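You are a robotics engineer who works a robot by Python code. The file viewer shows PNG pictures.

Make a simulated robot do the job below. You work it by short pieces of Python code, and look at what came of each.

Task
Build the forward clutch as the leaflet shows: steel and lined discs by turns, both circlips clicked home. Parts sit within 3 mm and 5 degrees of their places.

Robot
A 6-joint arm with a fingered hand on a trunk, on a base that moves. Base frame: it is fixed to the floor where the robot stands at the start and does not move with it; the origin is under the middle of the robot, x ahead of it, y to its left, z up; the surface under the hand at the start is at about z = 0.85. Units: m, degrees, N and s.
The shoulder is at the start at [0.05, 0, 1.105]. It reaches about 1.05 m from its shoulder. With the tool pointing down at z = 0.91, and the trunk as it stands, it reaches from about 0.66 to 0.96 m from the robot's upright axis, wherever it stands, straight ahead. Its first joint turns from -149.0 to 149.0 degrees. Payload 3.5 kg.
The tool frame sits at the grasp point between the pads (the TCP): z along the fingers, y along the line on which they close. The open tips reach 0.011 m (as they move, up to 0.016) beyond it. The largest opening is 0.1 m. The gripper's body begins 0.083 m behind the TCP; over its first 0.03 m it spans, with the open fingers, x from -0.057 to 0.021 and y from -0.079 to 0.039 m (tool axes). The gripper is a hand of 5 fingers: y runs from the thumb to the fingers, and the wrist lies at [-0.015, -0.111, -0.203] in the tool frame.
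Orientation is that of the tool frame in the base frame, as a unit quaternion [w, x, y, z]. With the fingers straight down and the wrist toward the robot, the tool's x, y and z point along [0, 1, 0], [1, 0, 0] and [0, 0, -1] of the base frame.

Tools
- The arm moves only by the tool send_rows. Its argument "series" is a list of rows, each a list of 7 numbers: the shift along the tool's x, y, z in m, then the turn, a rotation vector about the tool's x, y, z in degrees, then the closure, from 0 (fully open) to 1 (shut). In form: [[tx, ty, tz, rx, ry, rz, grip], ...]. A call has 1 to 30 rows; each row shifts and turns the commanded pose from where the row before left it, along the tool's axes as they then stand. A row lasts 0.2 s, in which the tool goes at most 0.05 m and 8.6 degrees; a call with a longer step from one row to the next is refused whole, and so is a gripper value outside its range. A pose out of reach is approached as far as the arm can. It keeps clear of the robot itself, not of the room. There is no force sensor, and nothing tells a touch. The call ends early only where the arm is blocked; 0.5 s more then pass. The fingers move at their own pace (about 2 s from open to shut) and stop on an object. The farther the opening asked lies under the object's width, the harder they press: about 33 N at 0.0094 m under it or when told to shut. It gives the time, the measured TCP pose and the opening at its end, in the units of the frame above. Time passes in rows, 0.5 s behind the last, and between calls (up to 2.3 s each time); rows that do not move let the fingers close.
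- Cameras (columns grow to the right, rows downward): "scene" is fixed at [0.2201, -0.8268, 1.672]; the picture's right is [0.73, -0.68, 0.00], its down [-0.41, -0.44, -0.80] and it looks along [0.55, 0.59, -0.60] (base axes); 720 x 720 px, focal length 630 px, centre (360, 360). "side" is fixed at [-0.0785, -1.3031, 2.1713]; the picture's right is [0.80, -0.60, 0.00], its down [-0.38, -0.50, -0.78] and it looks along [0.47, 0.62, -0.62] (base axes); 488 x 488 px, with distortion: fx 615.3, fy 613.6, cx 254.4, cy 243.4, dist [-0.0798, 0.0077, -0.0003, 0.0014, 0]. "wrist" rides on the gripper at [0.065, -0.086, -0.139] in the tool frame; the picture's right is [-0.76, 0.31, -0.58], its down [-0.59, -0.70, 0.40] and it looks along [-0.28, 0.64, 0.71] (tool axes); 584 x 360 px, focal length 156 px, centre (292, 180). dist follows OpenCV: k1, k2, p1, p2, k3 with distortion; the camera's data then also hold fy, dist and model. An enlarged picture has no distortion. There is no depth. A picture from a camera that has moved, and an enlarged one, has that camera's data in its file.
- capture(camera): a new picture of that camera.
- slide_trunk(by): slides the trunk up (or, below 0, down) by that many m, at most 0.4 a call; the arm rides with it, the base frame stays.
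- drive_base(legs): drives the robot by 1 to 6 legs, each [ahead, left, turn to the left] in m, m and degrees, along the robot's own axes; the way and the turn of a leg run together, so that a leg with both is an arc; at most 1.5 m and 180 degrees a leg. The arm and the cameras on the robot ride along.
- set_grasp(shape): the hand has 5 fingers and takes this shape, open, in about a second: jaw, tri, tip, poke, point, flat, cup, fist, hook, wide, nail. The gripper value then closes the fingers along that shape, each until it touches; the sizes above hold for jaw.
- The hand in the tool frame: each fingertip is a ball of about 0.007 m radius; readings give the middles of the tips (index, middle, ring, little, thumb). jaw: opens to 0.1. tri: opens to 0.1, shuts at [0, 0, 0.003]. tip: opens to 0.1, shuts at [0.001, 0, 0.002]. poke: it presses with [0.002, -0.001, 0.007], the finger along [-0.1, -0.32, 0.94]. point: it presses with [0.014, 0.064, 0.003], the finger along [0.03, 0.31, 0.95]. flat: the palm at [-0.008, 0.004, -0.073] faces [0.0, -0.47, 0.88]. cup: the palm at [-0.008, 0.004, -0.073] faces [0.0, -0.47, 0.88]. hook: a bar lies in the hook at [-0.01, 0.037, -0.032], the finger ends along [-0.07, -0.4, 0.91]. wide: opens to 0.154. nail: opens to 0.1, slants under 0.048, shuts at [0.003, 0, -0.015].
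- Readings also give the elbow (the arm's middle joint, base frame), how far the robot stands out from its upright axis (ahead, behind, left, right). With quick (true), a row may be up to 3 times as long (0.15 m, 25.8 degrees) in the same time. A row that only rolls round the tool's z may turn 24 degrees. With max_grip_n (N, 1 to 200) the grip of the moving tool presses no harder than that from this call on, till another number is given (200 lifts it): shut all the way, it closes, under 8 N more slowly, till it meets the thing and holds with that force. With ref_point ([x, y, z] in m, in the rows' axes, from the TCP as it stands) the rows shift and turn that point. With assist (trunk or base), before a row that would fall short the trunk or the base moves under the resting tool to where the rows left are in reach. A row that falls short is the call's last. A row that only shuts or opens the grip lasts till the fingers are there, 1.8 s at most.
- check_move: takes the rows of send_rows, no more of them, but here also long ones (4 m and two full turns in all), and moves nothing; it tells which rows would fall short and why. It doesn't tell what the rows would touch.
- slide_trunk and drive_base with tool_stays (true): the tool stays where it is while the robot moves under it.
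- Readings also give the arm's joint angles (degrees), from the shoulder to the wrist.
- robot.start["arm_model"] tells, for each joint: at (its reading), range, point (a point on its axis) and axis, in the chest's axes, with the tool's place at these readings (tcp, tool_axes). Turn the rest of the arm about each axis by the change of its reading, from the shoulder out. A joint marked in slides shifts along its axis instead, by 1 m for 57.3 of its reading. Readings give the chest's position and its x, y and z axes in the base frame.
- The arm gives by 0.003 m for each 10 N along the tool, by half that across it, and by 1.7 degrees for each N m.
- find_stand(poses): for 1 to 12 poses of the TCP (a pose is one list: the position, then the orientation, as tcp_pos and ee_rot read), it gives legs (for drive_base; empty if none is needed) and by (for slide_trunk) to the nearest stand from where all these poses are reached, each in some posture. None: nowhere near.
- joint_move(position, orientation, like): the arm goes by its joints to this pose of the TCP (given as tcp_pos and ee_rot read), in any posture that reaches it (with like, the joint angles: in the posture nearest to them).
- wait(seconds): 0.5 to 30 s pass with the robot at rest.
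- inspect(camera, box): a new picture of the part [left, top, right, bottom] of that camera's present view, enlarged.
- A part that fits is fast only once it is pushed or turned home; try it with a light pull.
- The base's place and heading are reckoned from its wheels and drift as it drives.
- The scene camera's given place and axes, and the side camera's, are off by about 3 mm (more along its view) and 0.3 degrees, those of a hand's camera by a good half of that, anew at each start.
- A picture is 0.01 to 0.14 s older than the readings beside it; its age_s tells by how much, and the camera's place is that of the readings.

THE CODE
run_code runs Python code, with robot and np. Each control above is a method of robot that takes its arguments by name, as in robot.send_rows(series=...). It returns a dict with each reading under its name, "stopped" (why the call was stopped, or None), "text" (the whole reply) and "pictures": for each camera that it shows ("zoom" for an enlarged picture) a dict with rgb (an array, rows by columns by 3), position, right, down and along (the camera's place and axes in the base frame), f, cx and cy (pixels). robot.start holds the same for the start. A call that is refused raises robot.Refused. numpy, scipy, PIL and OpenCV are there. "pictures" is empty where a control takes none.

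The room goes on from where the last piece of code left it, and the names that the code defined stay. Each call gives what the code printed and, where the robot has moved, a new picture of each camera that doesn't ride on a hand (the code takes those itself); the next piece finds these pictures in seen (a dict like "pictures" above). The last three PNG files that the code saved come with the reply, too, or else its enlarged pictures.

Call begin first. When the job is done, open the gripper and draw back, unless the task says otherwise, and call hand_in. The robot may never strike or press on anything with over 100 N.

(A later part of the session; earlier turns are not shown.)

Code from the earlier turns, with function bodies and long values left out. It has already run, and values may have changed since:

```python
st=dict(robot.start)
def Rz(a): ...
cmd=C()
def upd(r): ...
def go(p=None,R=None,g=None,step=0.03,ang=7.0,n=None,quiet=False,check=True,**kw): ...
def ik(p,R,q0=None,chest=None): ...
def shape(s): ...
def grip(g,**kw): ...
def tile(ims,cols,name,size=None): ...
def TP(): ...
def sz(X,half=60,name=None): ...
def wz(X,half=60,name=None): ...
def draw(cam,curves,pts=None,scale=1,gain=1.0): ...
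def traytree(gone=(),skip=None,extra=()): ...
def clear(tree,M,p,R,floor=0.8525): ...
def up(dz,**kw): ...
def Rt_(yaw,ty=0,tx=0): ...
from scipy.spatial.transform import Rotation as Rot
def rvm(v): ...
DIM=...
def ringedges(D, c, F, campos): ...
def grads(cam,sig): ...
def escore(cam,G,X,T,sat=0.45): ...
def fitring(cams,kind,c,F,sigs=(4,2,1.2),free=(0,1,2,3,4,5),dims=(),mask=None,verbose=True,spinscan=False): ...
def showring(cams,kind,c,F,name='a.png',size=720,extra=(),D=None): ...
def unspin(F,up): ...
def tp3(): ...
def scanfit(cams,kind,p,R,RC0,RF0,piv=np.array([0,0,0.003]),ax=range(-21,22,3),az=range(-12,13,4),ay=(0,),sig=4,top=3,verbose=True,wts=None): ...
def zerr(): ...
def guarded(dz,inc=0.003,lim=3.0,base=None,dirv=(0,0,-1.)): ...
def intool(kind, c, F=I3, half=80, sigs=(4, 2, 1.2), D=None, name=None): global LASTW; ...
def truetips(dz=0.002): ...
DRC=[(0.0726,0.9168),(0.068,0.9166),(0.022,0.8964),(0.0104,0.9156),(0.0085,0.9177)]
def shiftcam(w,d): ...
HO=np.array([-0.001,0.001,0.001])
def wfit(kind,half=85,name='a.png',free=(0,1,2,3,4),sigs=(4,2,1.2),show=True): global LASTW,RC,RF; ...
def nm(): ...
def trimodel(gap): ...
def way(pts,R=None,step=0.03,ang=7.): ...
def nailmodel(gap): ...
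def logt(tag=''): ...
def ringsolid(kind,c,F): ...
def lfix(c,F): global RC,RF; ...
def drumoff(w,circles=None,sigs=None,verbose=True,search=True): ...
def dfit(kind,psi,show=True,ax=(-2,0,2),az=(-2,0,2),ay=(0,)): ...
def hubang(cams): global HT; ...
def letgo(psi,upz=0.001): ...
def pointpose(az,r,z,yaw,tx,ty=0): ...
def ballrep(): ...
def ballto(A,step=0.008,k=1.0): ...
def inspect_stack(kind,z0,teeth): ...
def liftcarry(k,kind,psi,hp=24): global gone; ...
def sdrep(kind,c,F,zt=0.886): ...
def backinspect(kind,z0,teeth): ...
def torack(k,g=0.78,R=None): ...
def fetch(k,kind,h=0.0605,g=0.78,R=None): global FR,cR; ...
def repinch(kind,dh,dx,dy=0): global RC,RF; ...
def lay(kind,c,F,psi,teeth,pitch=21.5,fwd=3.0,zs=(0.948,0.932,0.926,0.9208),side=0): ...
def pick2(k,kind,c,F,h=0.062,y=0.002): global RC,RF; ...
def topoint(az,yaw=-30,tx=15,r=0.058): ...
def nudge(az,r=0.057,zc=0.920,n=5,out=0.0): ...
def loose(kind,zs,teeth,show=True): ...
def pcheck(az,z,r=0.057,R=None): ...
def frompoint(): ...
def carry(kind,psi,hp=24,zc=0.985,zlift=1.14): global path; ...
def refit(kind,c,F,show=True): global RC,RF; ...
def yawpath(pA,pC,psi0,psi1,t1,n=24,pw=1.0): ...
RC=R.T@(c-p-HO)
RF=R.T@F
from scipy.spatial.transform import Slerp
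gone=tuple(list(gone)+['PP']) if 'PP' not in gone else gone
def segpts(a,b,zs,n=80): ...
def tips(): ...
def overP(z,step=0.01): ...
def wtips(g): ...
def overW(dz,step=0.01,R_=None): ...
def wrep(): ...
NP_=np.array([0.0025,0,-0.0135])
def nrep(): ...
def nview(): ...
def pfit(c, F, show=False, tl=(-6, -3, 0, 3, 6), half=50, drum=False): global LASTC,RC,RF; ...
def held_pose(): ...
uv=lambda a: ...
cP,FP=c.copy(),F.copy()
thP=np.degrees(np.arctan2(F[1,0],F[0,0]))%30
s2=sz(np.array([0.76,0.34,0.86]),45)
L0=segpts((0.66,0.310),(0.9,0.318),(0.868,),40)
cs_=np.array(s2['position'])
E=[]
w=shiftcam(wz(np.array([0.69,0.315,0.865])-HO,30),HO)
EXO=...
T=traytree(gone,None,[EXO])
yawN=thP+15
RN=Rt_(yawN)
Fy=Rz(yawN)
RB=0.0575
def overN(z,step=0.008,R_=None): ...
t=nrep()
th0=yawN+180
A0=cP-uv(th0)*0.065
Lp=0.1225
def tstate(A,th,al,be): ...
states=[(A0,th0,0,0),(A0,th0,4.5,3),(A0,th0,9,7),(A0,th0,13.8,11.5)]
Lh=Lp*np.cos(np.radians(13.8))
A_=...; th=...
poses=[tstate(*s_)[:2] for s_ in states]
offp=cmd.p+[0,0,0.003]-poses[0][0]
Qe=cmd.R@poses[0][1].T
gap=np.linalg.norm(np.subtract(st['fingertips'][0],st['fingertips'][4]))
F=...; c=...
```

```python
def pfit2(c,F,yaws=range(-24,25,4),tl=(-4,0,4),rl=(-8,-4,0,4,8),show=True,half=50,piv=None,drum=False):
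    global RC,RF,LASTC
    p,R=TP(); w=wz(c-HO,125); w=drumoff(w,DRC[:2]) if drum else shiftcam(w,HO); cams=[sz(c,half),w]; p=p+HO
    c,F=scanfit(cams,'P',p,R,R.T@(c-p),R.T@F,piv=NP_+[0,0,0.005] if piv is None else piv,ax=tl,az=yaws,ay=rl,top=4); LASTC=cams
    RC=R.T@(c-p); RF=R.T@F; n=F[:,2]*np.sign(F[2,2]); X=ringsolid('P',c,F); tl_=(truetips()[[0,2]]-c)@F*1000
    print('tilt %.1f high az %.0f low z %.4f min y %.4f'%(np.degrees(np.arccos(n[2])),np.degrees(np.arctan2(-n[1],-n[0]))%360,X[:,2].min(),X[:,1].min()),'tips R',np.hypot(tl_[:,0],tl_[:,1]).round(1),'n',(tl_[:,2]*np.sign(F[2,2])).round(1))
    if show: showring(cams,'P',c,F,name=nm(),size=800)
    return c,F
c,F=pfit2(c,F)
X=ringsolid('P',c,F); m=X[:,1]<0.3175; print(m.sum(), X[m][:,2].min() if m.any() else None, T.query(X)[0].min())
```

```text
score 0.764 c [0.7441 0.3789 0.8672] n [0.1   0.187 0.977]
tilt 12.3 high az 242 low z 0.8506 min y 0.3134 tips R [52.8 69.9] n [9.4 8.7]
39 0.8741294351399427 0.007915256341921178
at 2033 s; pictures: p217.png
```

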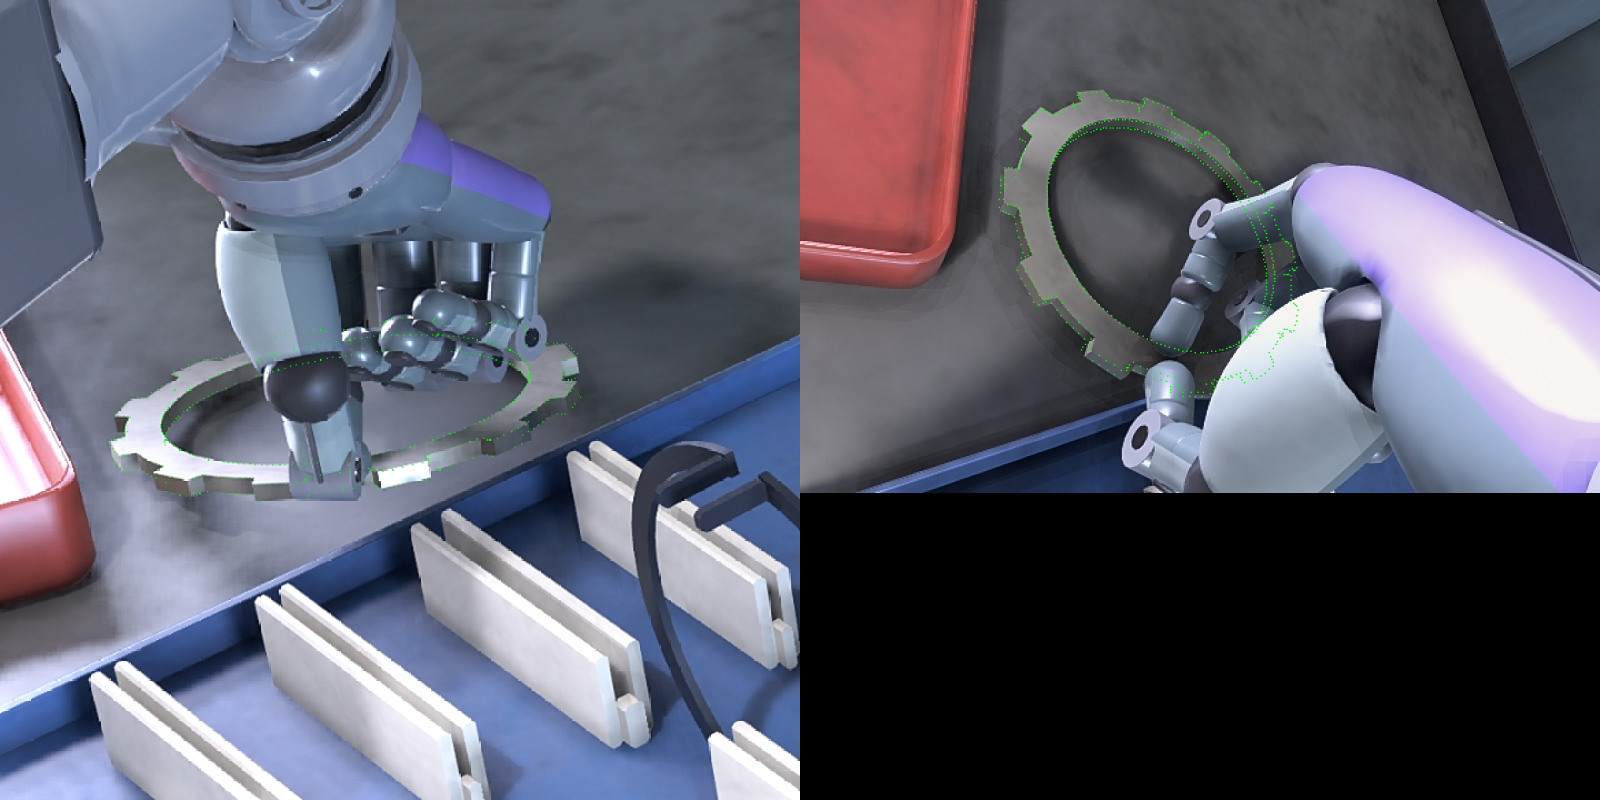

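```python
way([cmd.p+[0.008,-0.0105,0],cmd.p+[0.008,-0.0105,-0.0065]],step=0.005); c,F=pfit2(*held_pose(),yaws=(-12,-8,-4,0,4),tl=(-6,-3,0),rl=(-4,0,4)); print(zerr(),st['finger_gap'])
```

```text
score 0.747 c [0.7514 0.3705 0.8645] n [0.076 0.152 0.985]
tilt 9.8 high az 243 low z 0.8507 min y 0.3044 tips R [52.  68.8] n [8.5 8.7]
0.5993460360945724 0.0
at 2035 s; pictures: scene, side, p218.png
```

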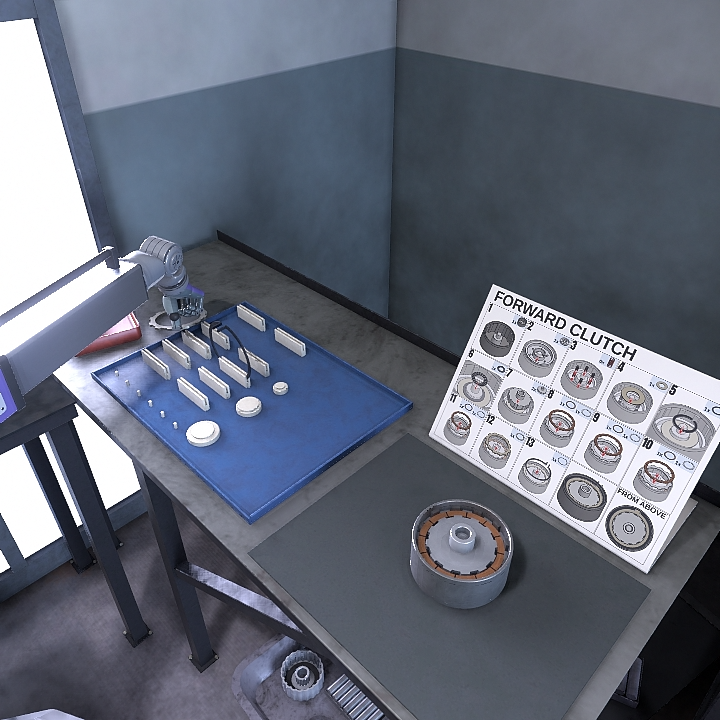

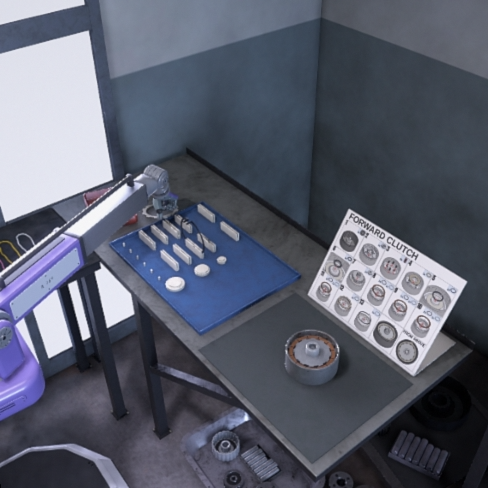

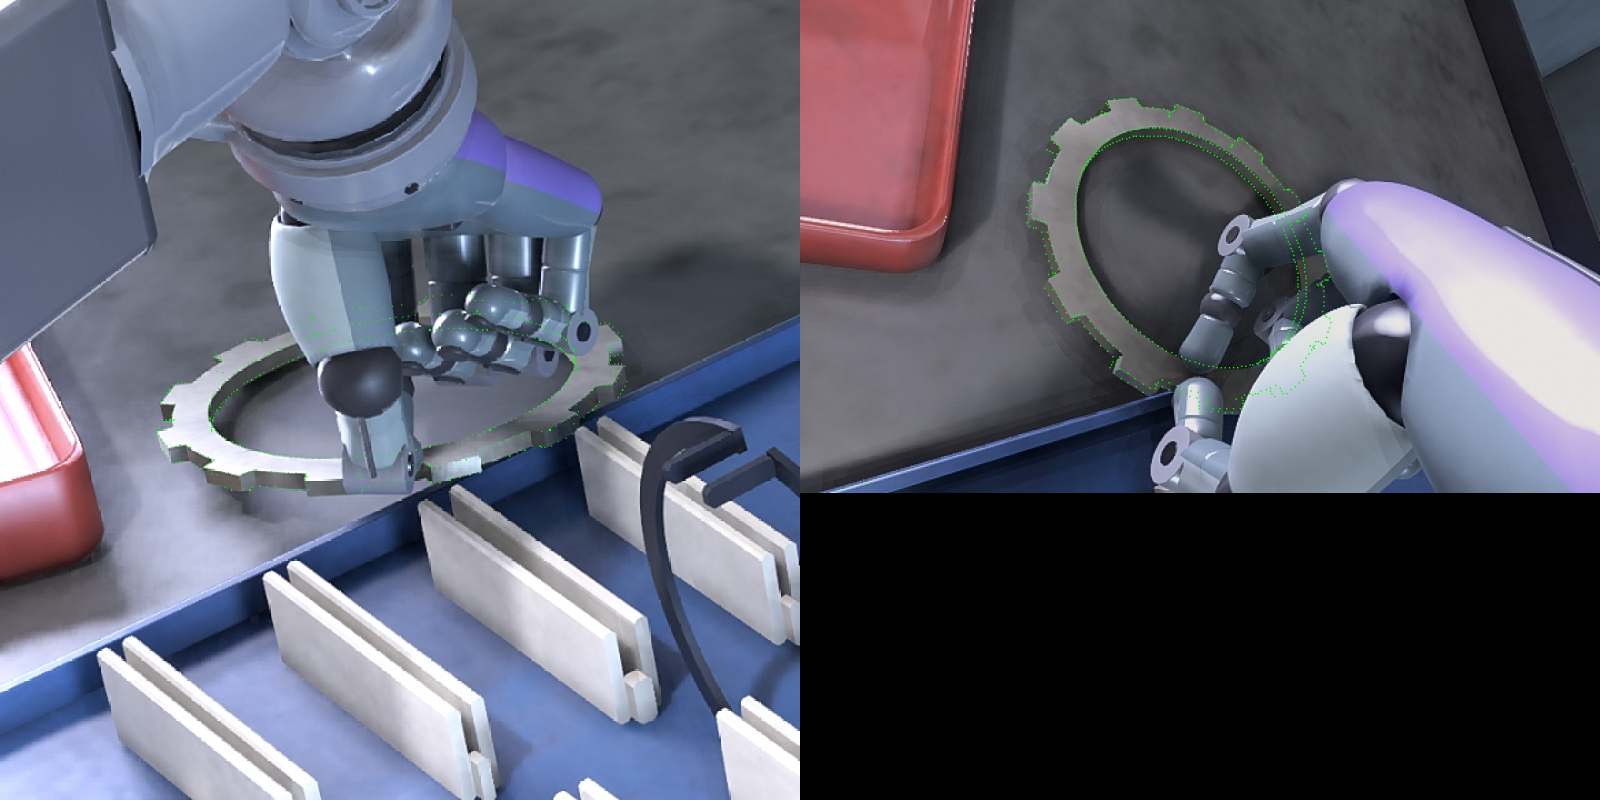

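```python
go(cmd.p+[0,0,-0.002],quiet=True); grip(0.80,max_grip_n=200); up(0.012,step=0.004,quiet=True); up(0.035,step=0.012,quiet=True)
shape('tri'); grip(0.74)
go(cmd.p+[0,0.01,0.0],Rt_(30)@TP()[1].T@cmd.R,step=0.01,quiet=True)
F0=rvm(uv(180)*7.7)@unspin(F,F[:,0]) if False else F
s=sz(c,45); n=F[:,2]*np.sign(F[2,2]); nt=rvm([-7.6,0,0])@np.array([0,0,1.]); Q=Rot.align_vectors([nt],[n])[0].as_matrix()
c1,F1,_=fitring([s],'P',c+[0,0,-0.003],Q@F,sigs=(4,2,1.2),spinscan=True); intool('P',c1,F=F1,half=120,sigs=(4,2,1.2))
c,F,_=fitring([s,LASTW],'P',c1,F1,sigs=(2,1.2)); showring([s,LASTW],'P',c,F,name=nm(),size=800); cP,FP=c.copy(),F.copy(); print(np.degrees(np.arctan2(F[1,0],F[0,0]))%30)
```

```text
ring c [0.753  0.3673 0.8594] n [-0.008  0.205  0.979] score 0.431 {}
in tool [18.4 49.3 61.1] HO [-6.9 -2.3  9.4]
ring c [0.7529 0.3672 0.8595] n [-0.007  0.206  0.979] score 0.466 {}
29.16197944838882
at 2043 s; pictures: scene, side, p219.png
```

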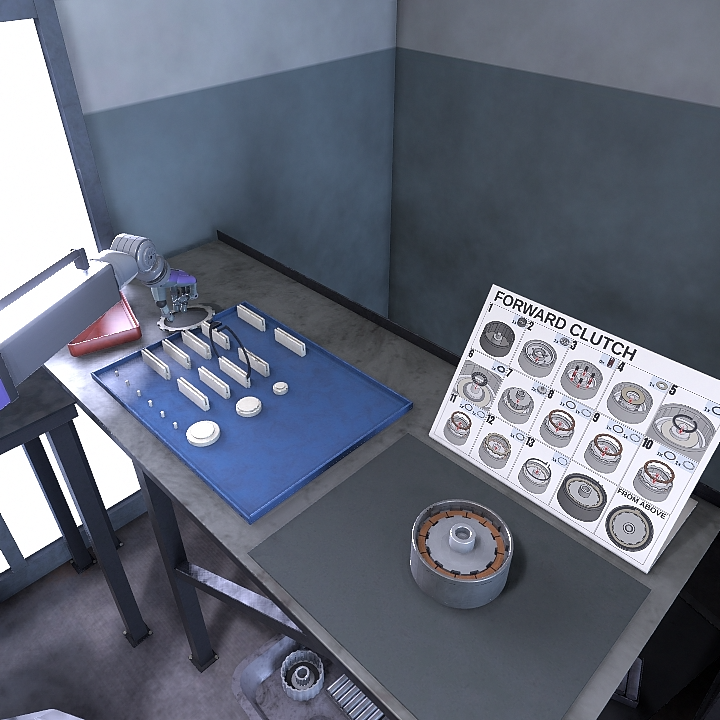

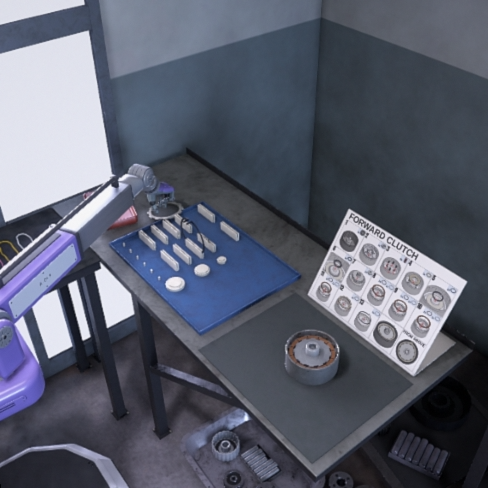

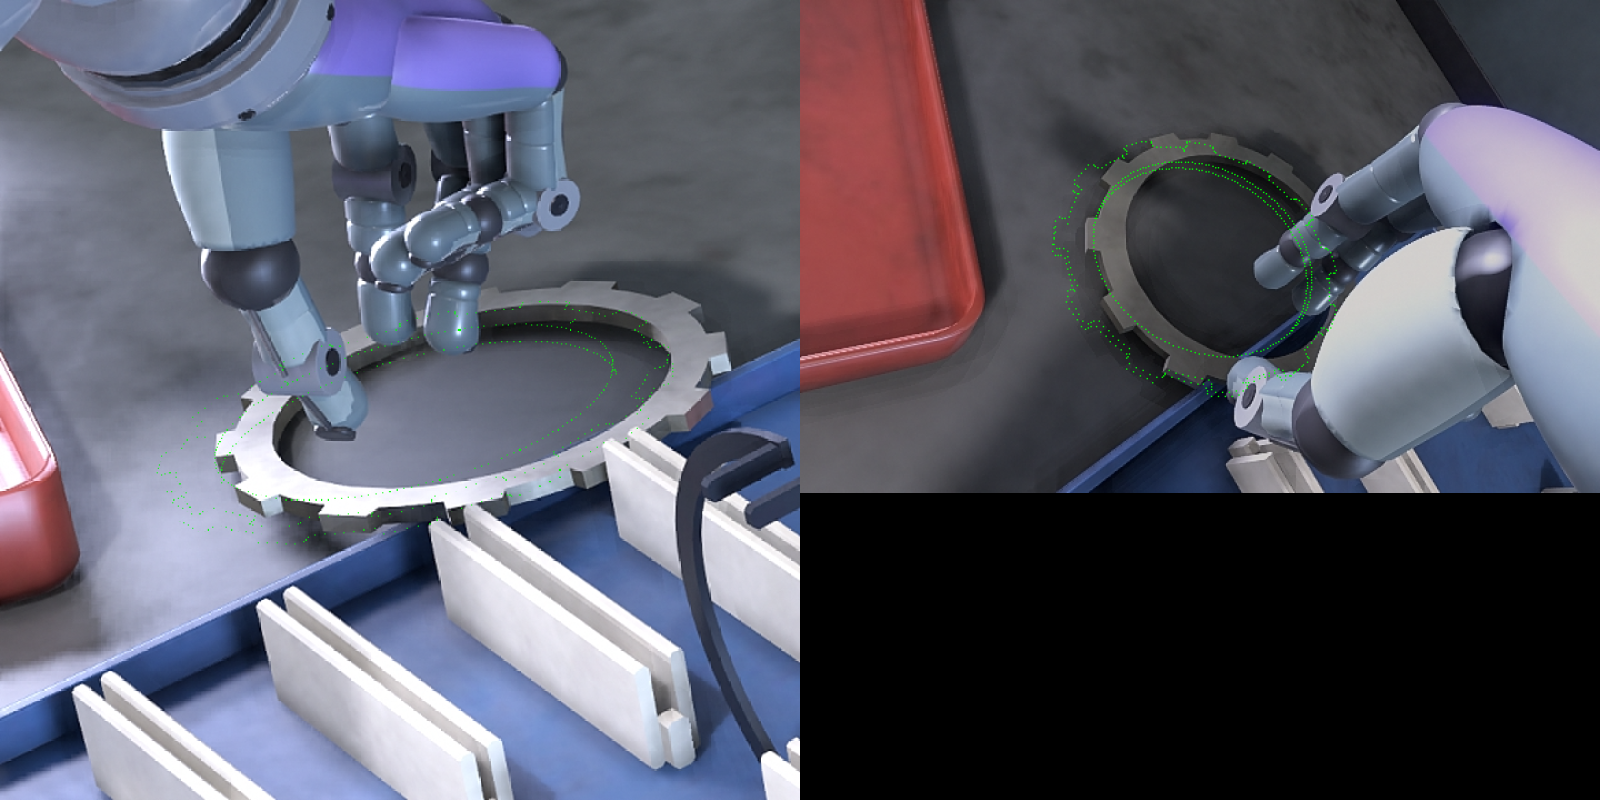

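```python
HO[:]=[0.0003,-0.0046,0.0013]
def scenescan(c0,F0,offs=np.arange(-24,25,4),spins=range(0,30,5),half=45,sig=4):
    s=sz(c0,half); G=grads(s,sig); out=[]
    for dx in offs:
        for dy in offs:
            for sp in spins:
                c_=c0+np.array([dx,dy,0])*1e-3; F_=F0@Rz(sp); X,T_=ringedges(DIM['P'],c_,F_,np.array(s['position'])); out.append((escore(s,G,X[::3],T_[::3]),c_,F_))
    out.sort(key=lambda o:-o[0]); return s,out
s,out=scenescan(np.array([0.762,0.355,0.8625]),rvm([-8.5,0,0]))
c1,F1,_=fitring([s],'P',out[0][1],out[0][2],sigs=(4,2,1.2)); intool('P',c1,F=F1,half=120,sigs=(4,2,1.2))
c,F,_=fitring([s,LASTW],'P',c1,F1,sigs=(2,1.2)); showring([s,LASTW],'P',c,F,name=nm(),size=800); cP,FP=c.copy(),F.copy(); thP=np.degrees(np.arctan2(F[1,0],F[0,0]))%30; print(thP)
for az in np.arange(165,245,7.5):
    v=unspin(F,uv(az))[:,0]; b=c+v*0.0575; print(az,b.round(4),'underside %.1f'%((b[2]-0.0025-0.85)*1000))
```

```text
ring c [0.766  0.3598 0.8622] n [-0.005  0.154  0.988] score 0.839 {}
in tool [10.1 52.1 49.8] HO [-0.4 -3.9  0.9]
ring c [0.7661 0.3599 0.8621] n [-0.003  0.151  0.988] score 0.821 {}
1.5445642104497612
165.0 [0.7105 0.3745 0.8597] underside 7.2
172.5 [0.7091 0.3672 0.8608] underside 8.3
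180.0 [0.7086 0.3599 0.8619] underside 9.4
187.5 [0.7091 0.3526 0.863 ] underside 10.5
195.0 [0.7105 0.3453 0.8641] underside 11.6
202.5 [0.7129 0.3384 0.8652] underside 12.7
210.0 [0.7162 0.3317 0.8662] underside 13.7
217.5 [0.7203 0.3256 0.8672] underside 14.7
225.0 [0.7252 0.32   0.868 ] underside 15.5
232.5 [0.7309 0.315  0.8688] underside 16.3
240.0 [0.7371 0.3108 0.8695] underside 17.0
at 2043 s; pictures: p220.png
```

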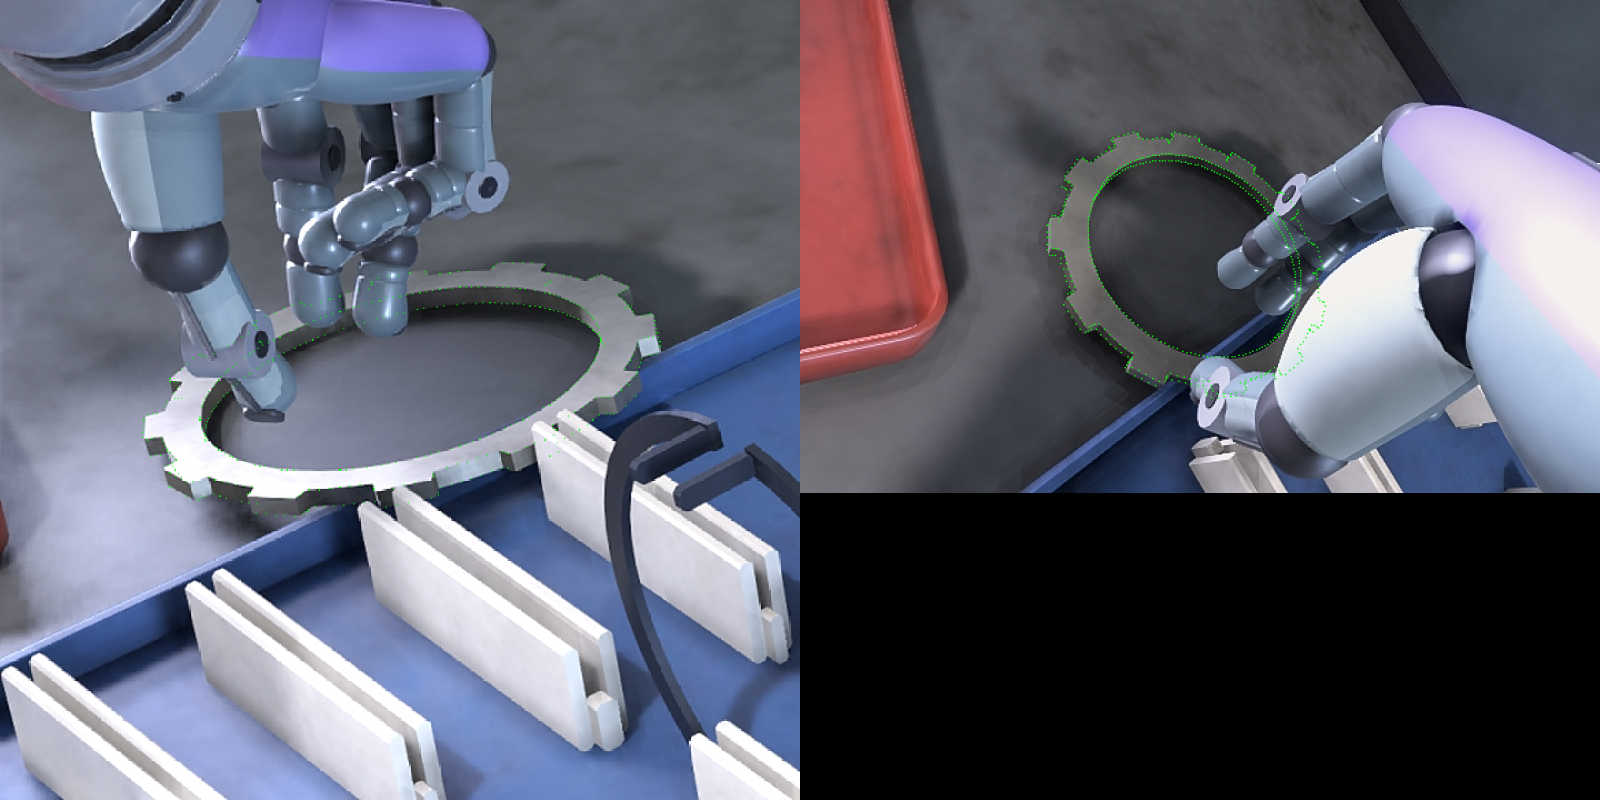

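```python
azG=thP+195.5; yawN=azG-180; Fy=Rz(yawN); RN=Rt_(yawN)@rvm([0,-4,0]); print((RN@np.array([0.009,0,0]))[2], 'index lower if negative')
bG=cP+unspin(FP,uv(azG))[:,0]*0.0575; TP_=np.array([0,0,0.005]); T=traytree(gone,None,[EXO])
print('clear',clear(T,trimodel(26),np.r_[bG[:2],0.857]-RN@TP_,RN,floor=0)*1000, ik(np.r_[bG[:2],0.857]-RN@TP_,RN)[0].round(1))
def overT(z,step=0.008,R_=None):
    p,R=TP(); R_=cmd.R if R_ is None else R_; Rr=R_@cmd.R.T@R
    go(cmd.p+(np.r_[bG[:2],z]-Rr@TP_)-(p+HO),R_,step=step,quiet=True)
def trep():
    t=(truetips()-bG)@Fy*1000; print('tips along/across/up from band centre',t.round(1).tolist(),'zerr %.1f'%zerr(),st['finger_gap']); return t
def tview():
    p,R=TP(); return [sz(p+HO+R@TP_,25)['rgb'],wz(p+R@TP_,50)['rgb']]
overT(0.905,R_=RN@TP()[1].T@cmd.R); intool('P',cP,F=FP,half=120,sigs=(3,1.2)); overT(0.882,0.005); intool('P',cP,F=FP,half=120,sigs=(3,1.2)); t=trep()
go(cmd.p-Fy[:,0]*((t[0,0]+t[1,0])/2+t[2,0]-1.5)*0.5e-3-Fy[:,1]*t[2,1]*1e-3+[0,0,-0.014],step=0.003,quiet=True); trep(); tile(tview(),2,nm(),size=750)
```

```text
-0.0006278082636971277 index lower if negative
clear 15.266307477991777 [-32.8  86.9   0.   13.9 -15.8 -52.6  20.1]
in tool [ 2.9 57.  48. ] HO [ 0.4 -3.7  1. ]
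in tool [ 1.6 56.9 25.4] HO [ 1.  -4.4  0.8]
tips along/across/up from band centre [[20.6, 8.8, 16.4], [21.1, -9.9, 17.5], [-20.8, 0.1, 18.2]] zerr 1.4 0.0244
tips along/across/up from band centre [[21.6, 9.1, 1.9], [22.1, -9.6, 3.0], [-19.8, 0.4, 3.6]] zerr 0.4 0.0244
at 2047 s; pictures: scene, side, p221.png
```

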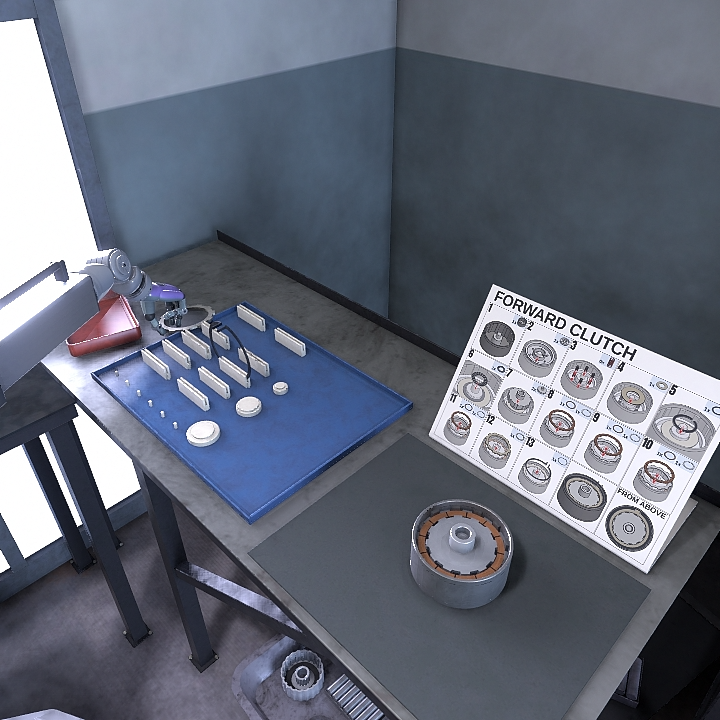

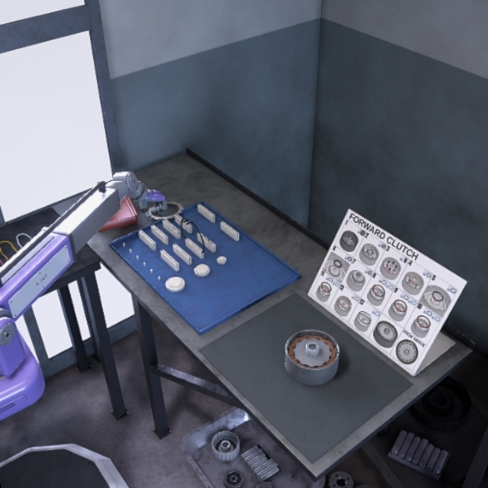

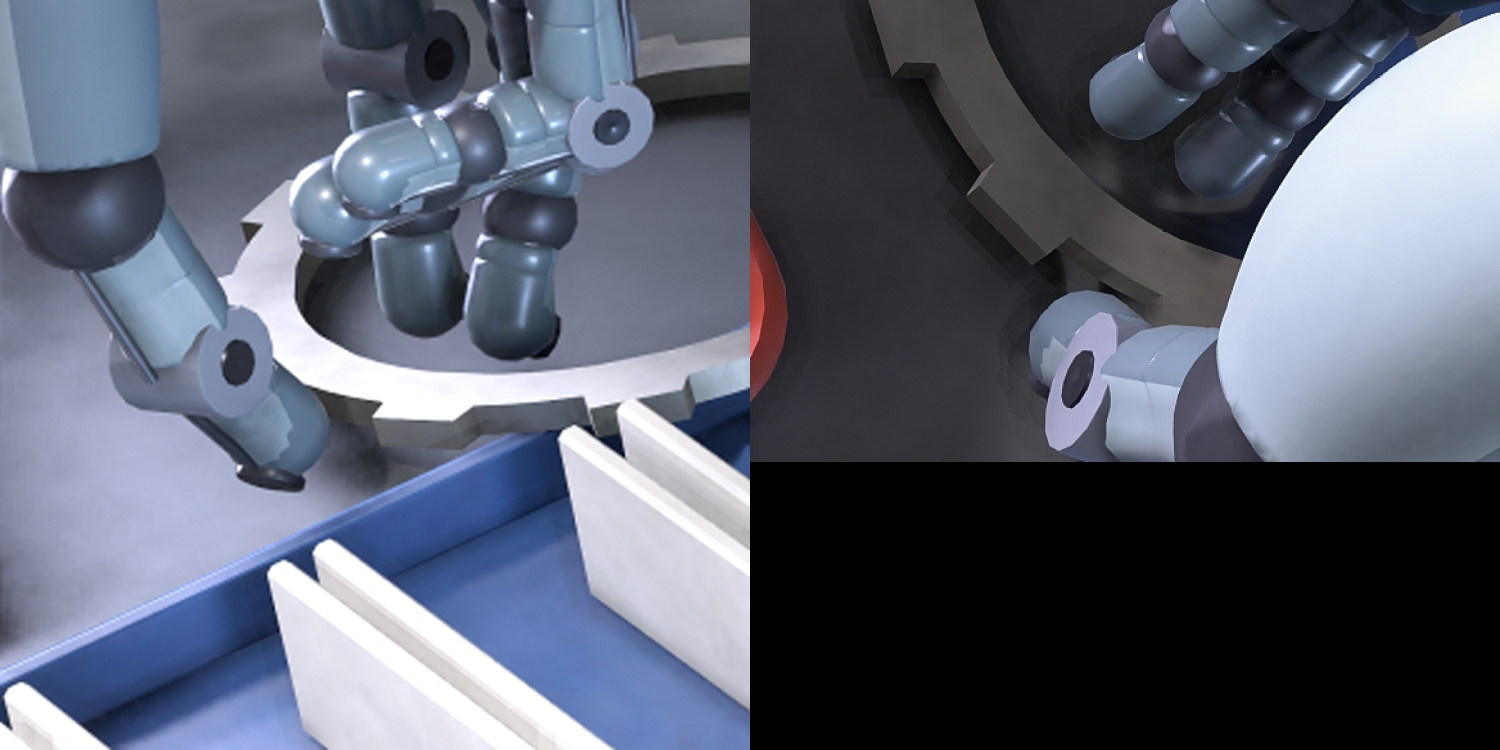

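```python
ok=guarded(0.012,inc=0.0015,lim=2.2,base=0.0); trep(); ims=tview()
grip(0.86); trep()
grip(0.985,max_grip_n=14); upd(robot.wait(seconds=1.5)); trep(); print(tips()); ims+=tview(); tile(ims,2,nm(),size=750)
```

```text
free [np.float64(1.9), np.float64(0.4), np.float64(-1.2), np.float64(0.0), np.float64(0.4), np.float64(-0.1), np.float64(1.2), np.float64(1.5)]
tips along/across/up from band centre [[21.9, 8.3, -9.5], [22.4, -10.5, -8.5], [-18.2, -1.1, -6.6]] zerr 1.5 0.0265
tips along/across/up from band centre [[9.0, 8.7, -7.5], [10.5, -10.7, -8.1], [-6.3, -0.1, -6.3]] zerr 0.9 0.0068
tips along/across/up from band centre [[5.5, 8.4, -5.9], [3.5, -9.5, -5.7], [-2.3, 0.0, -6.0]] zerr 1.1 0.0002
[[9.0, 4.5, 0.2], [-8.9, 2.5, 1.2], [-23.0, -19.2, -55.2], [-32.6, -17.5, -61.3], [0.6, -3.3, 0.8]]
at 2055 s; pictures: scene, side, p222.png
```

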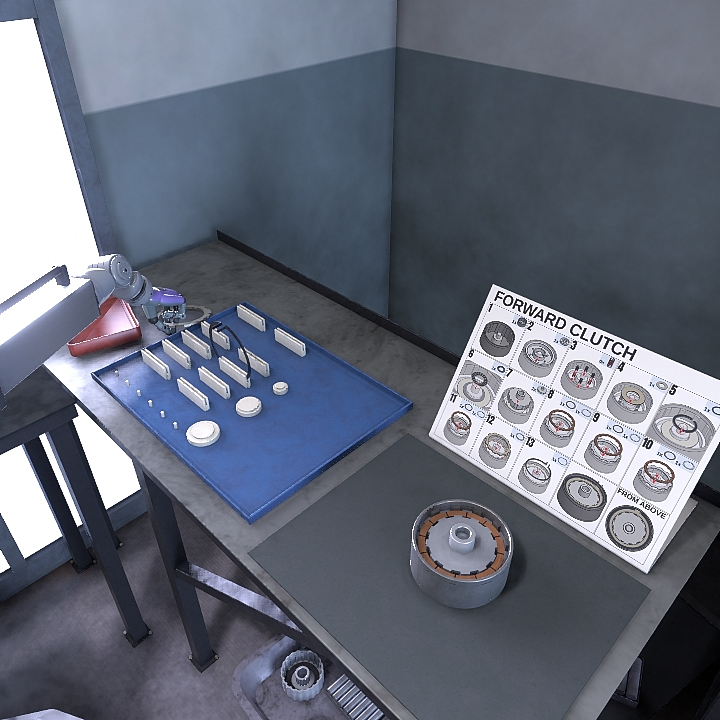

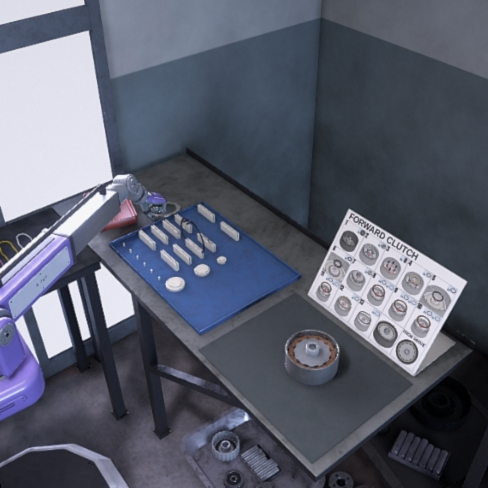

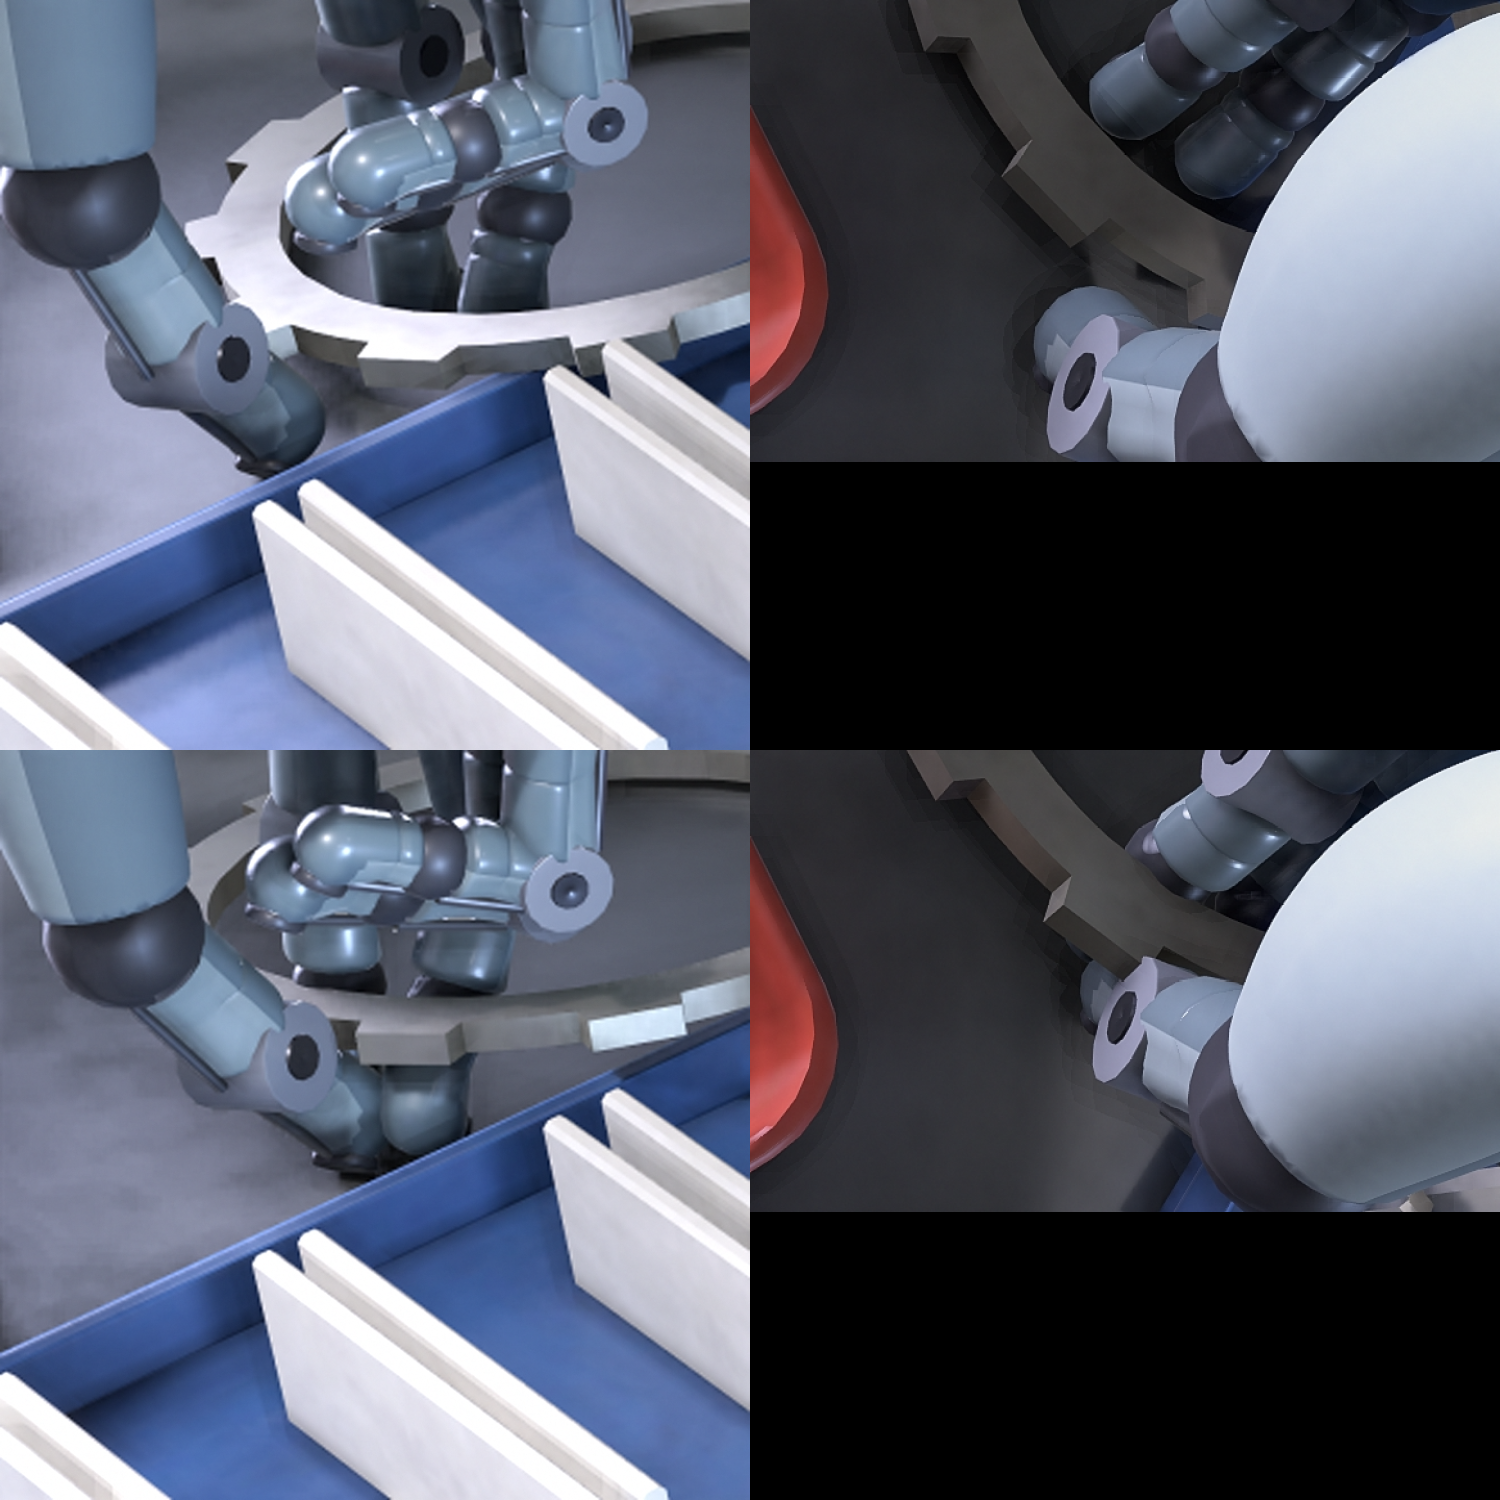

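```python
PIV=np.array([0,0,-0.012])
p,R=TP(); b0=p+HO+R@PIV
c=cP+[0,0,0.005]; F=rvm(Fy[:,1]*5)@FP
c,F=pfit2(c,F,yaws=(-6,0,6),tl=(-6,-3,0,3,6),rl=(-6,0,6),show=False,piv=PIV)
def cagerep(c,F):
    t=(truetips()-c)@F*1000; print('   tips R',np.hypot(t[:,0],t[:,1]).round(1),'n',(t[:,2]*np.sign(F[:,2]@(cmd.R[:,1]+[0,0,1]))).round(1),tp3())
cagerep(c,F)
R0_=cmd.R.copy(); p0_=cmd.p.copy(); Rend=Rt_(15)@R.T@cmd.R; sl=Slerp([0,1],Rot.from_matrix([R0_,Rend]))
for s_ in (0.2,0.4):
    go(p0_+np.array([0.05*s_**1.3,0.035*s_,0.115*s_]),sl(s_).as_matrix(),step=0.006,quiet=True)
    c,F=pfit2(*held_pose(),yaws=(-8,0,8),tl=(-18,-14,-10,-6,0),rl=(-8,0,8),show=(s_==0.4),piv=PIV); cagerep(c,F)
```

```text
score 0.500 c [0.7677 0.3493 0.867 ] n [0.097 0.309 0.946]
tilt 18.9 high az 253 low z 0.8430 min y 0.2847 tips R [53.2 57.6] n [-12.1 -15.8]
   tips R [53.2 50.2 57.6] n [-12.1 -17.  -15.8] [[9.0, 4.5, 0.2], [-8.9, 2.5, 1.2], [0.6, -3.3, 0.8]]
score 0.496 c [0.7655 0.3636 0.8863] n [0.252 0.374 0.892]
tilt 26.8 high az 236 low z 0.8537 min y 0.3004 tips R [42.2 47.2] n [-16.8 -21.8]
   tips R [42.2 40.1 47.2] n [-16.8 -23.1 -21.8] [[9.0, 4.5, 0.2], [-8.4, 3.0, 2.0], [1.2, -3.3, 0.6]]
score 0.473 c [0.7699 0.3644 0.9098] n [0.343 0.423 0.839]
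tilt 33.0 high az 231 low z 0.8712 min y 0.3033 tips R [36.9 40. ] n [-17.  -22.9]
   tips R [36.9 31.6 40. ] n [-17.  -23.9 -22.9] [[9.0, 4.5, 0.2], [-8.4, 3.0, 2.0], [1.2, -3.3, 0.6]]
at 2058 s; pictures: scene, side, p223.png
```

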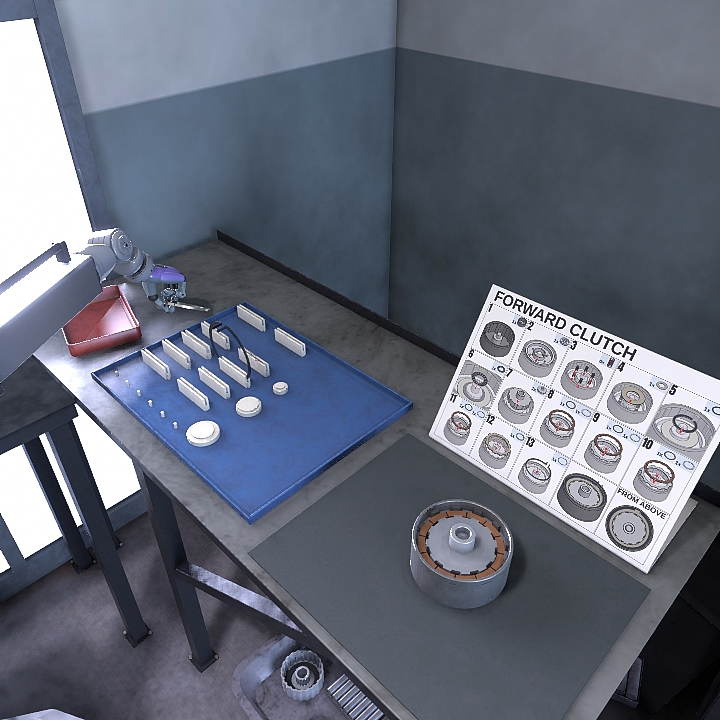

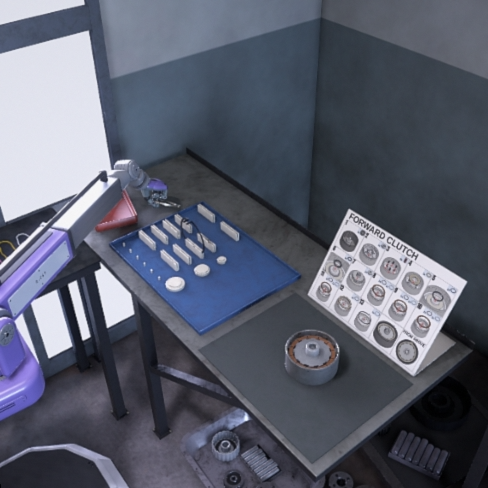

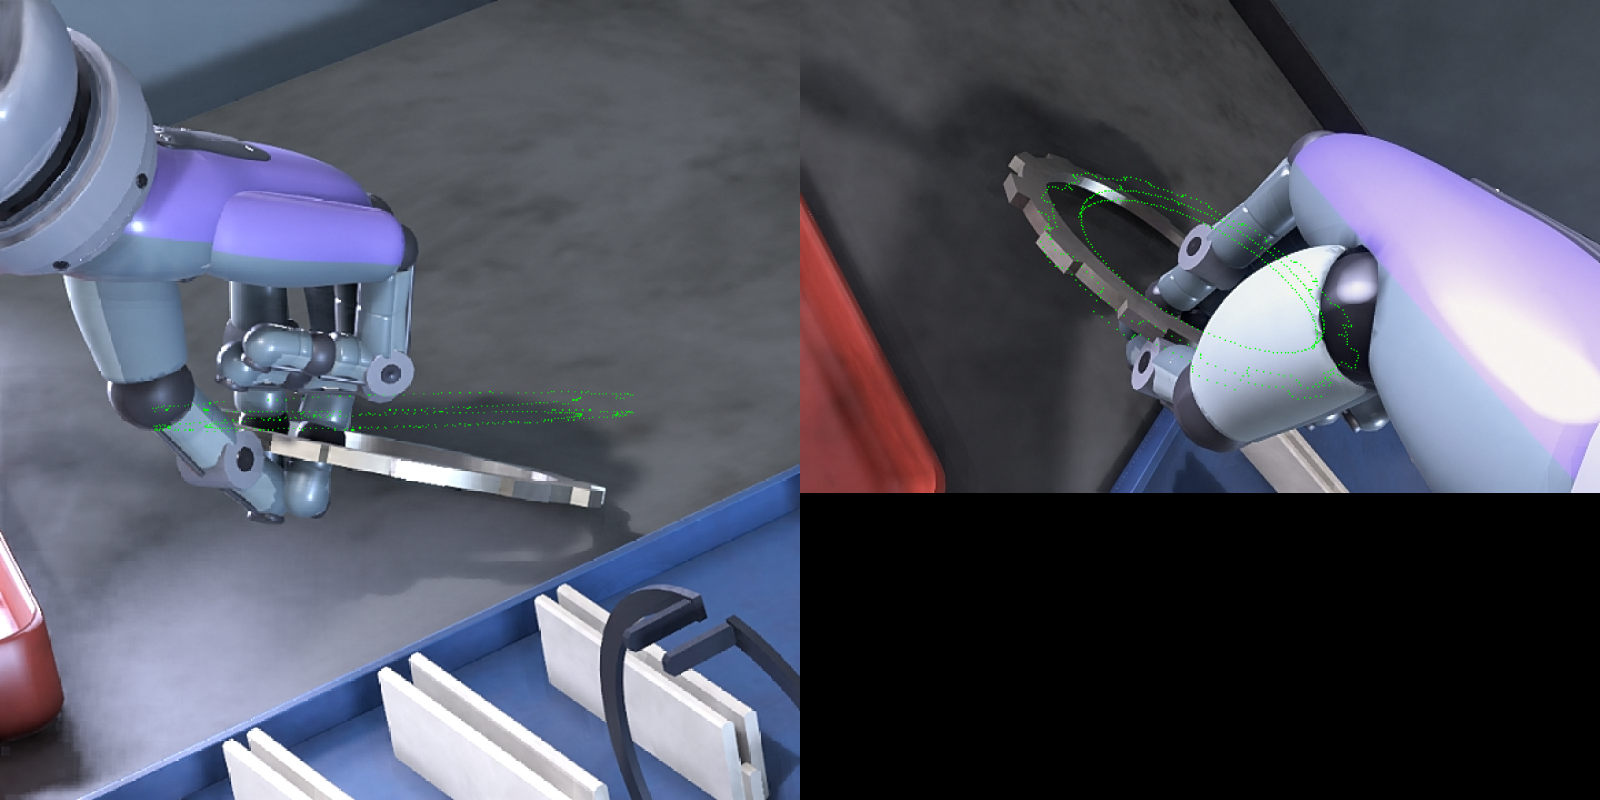

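```python
ims=[]
for s_ in (0.6,0.8,0.95,1.08):
    go(p0_+np.array([0.05*min(s_,1)**1.3,0.035*min(s_,1),0.115*s_]),sl(min(s_,1)).as_matrix(),step=0.005,quiet=True); logt()
    p,R=TP(); ims.append(sz(p+HO+[0,0,-0.04],50)['rgb'])
ims.append(wz(p+[0,0,-0.045],110)['rgb']); tile(ims,3,nm(),size=600); print((p+HO).round(4),np.round(st['joint angles'],1))
```

```text
2059.6 [[9.0, 4.5, 0.2], [-8.4, 3.0, 2.0], [1.2, -3.3, 0.6]] 0.0002 [ 7.4 -1.9  1. ]
 2061.2 [[9.0, 4.5, 0.2], [-10.8, 4.2, 2.2], [-0.7, -2.0, 1.0]] 0.0002 [ 7.5 -3.6 -0.5]
 2062.4 [[9.0, 4.5, 0.2], [-10.8, 4.2, 2.2], [-0.7, -2.0, 1.0]] 0.0002 [ 5.8 -3.   0.1]
 2063.6 [[9.0, 4.5, 0.2], [-10.8, 4.2, 2.2], [-0.7, -2.0, 1.0]] 0.0002 [ 6.5 -2.3 -0.4]
[0.7626 0.3785 0.9847] [-32.2  96.1   0.   17.7 -11.9 -61.1  20. ]
at 2064 s; pictures: scene, side, p224.png
```

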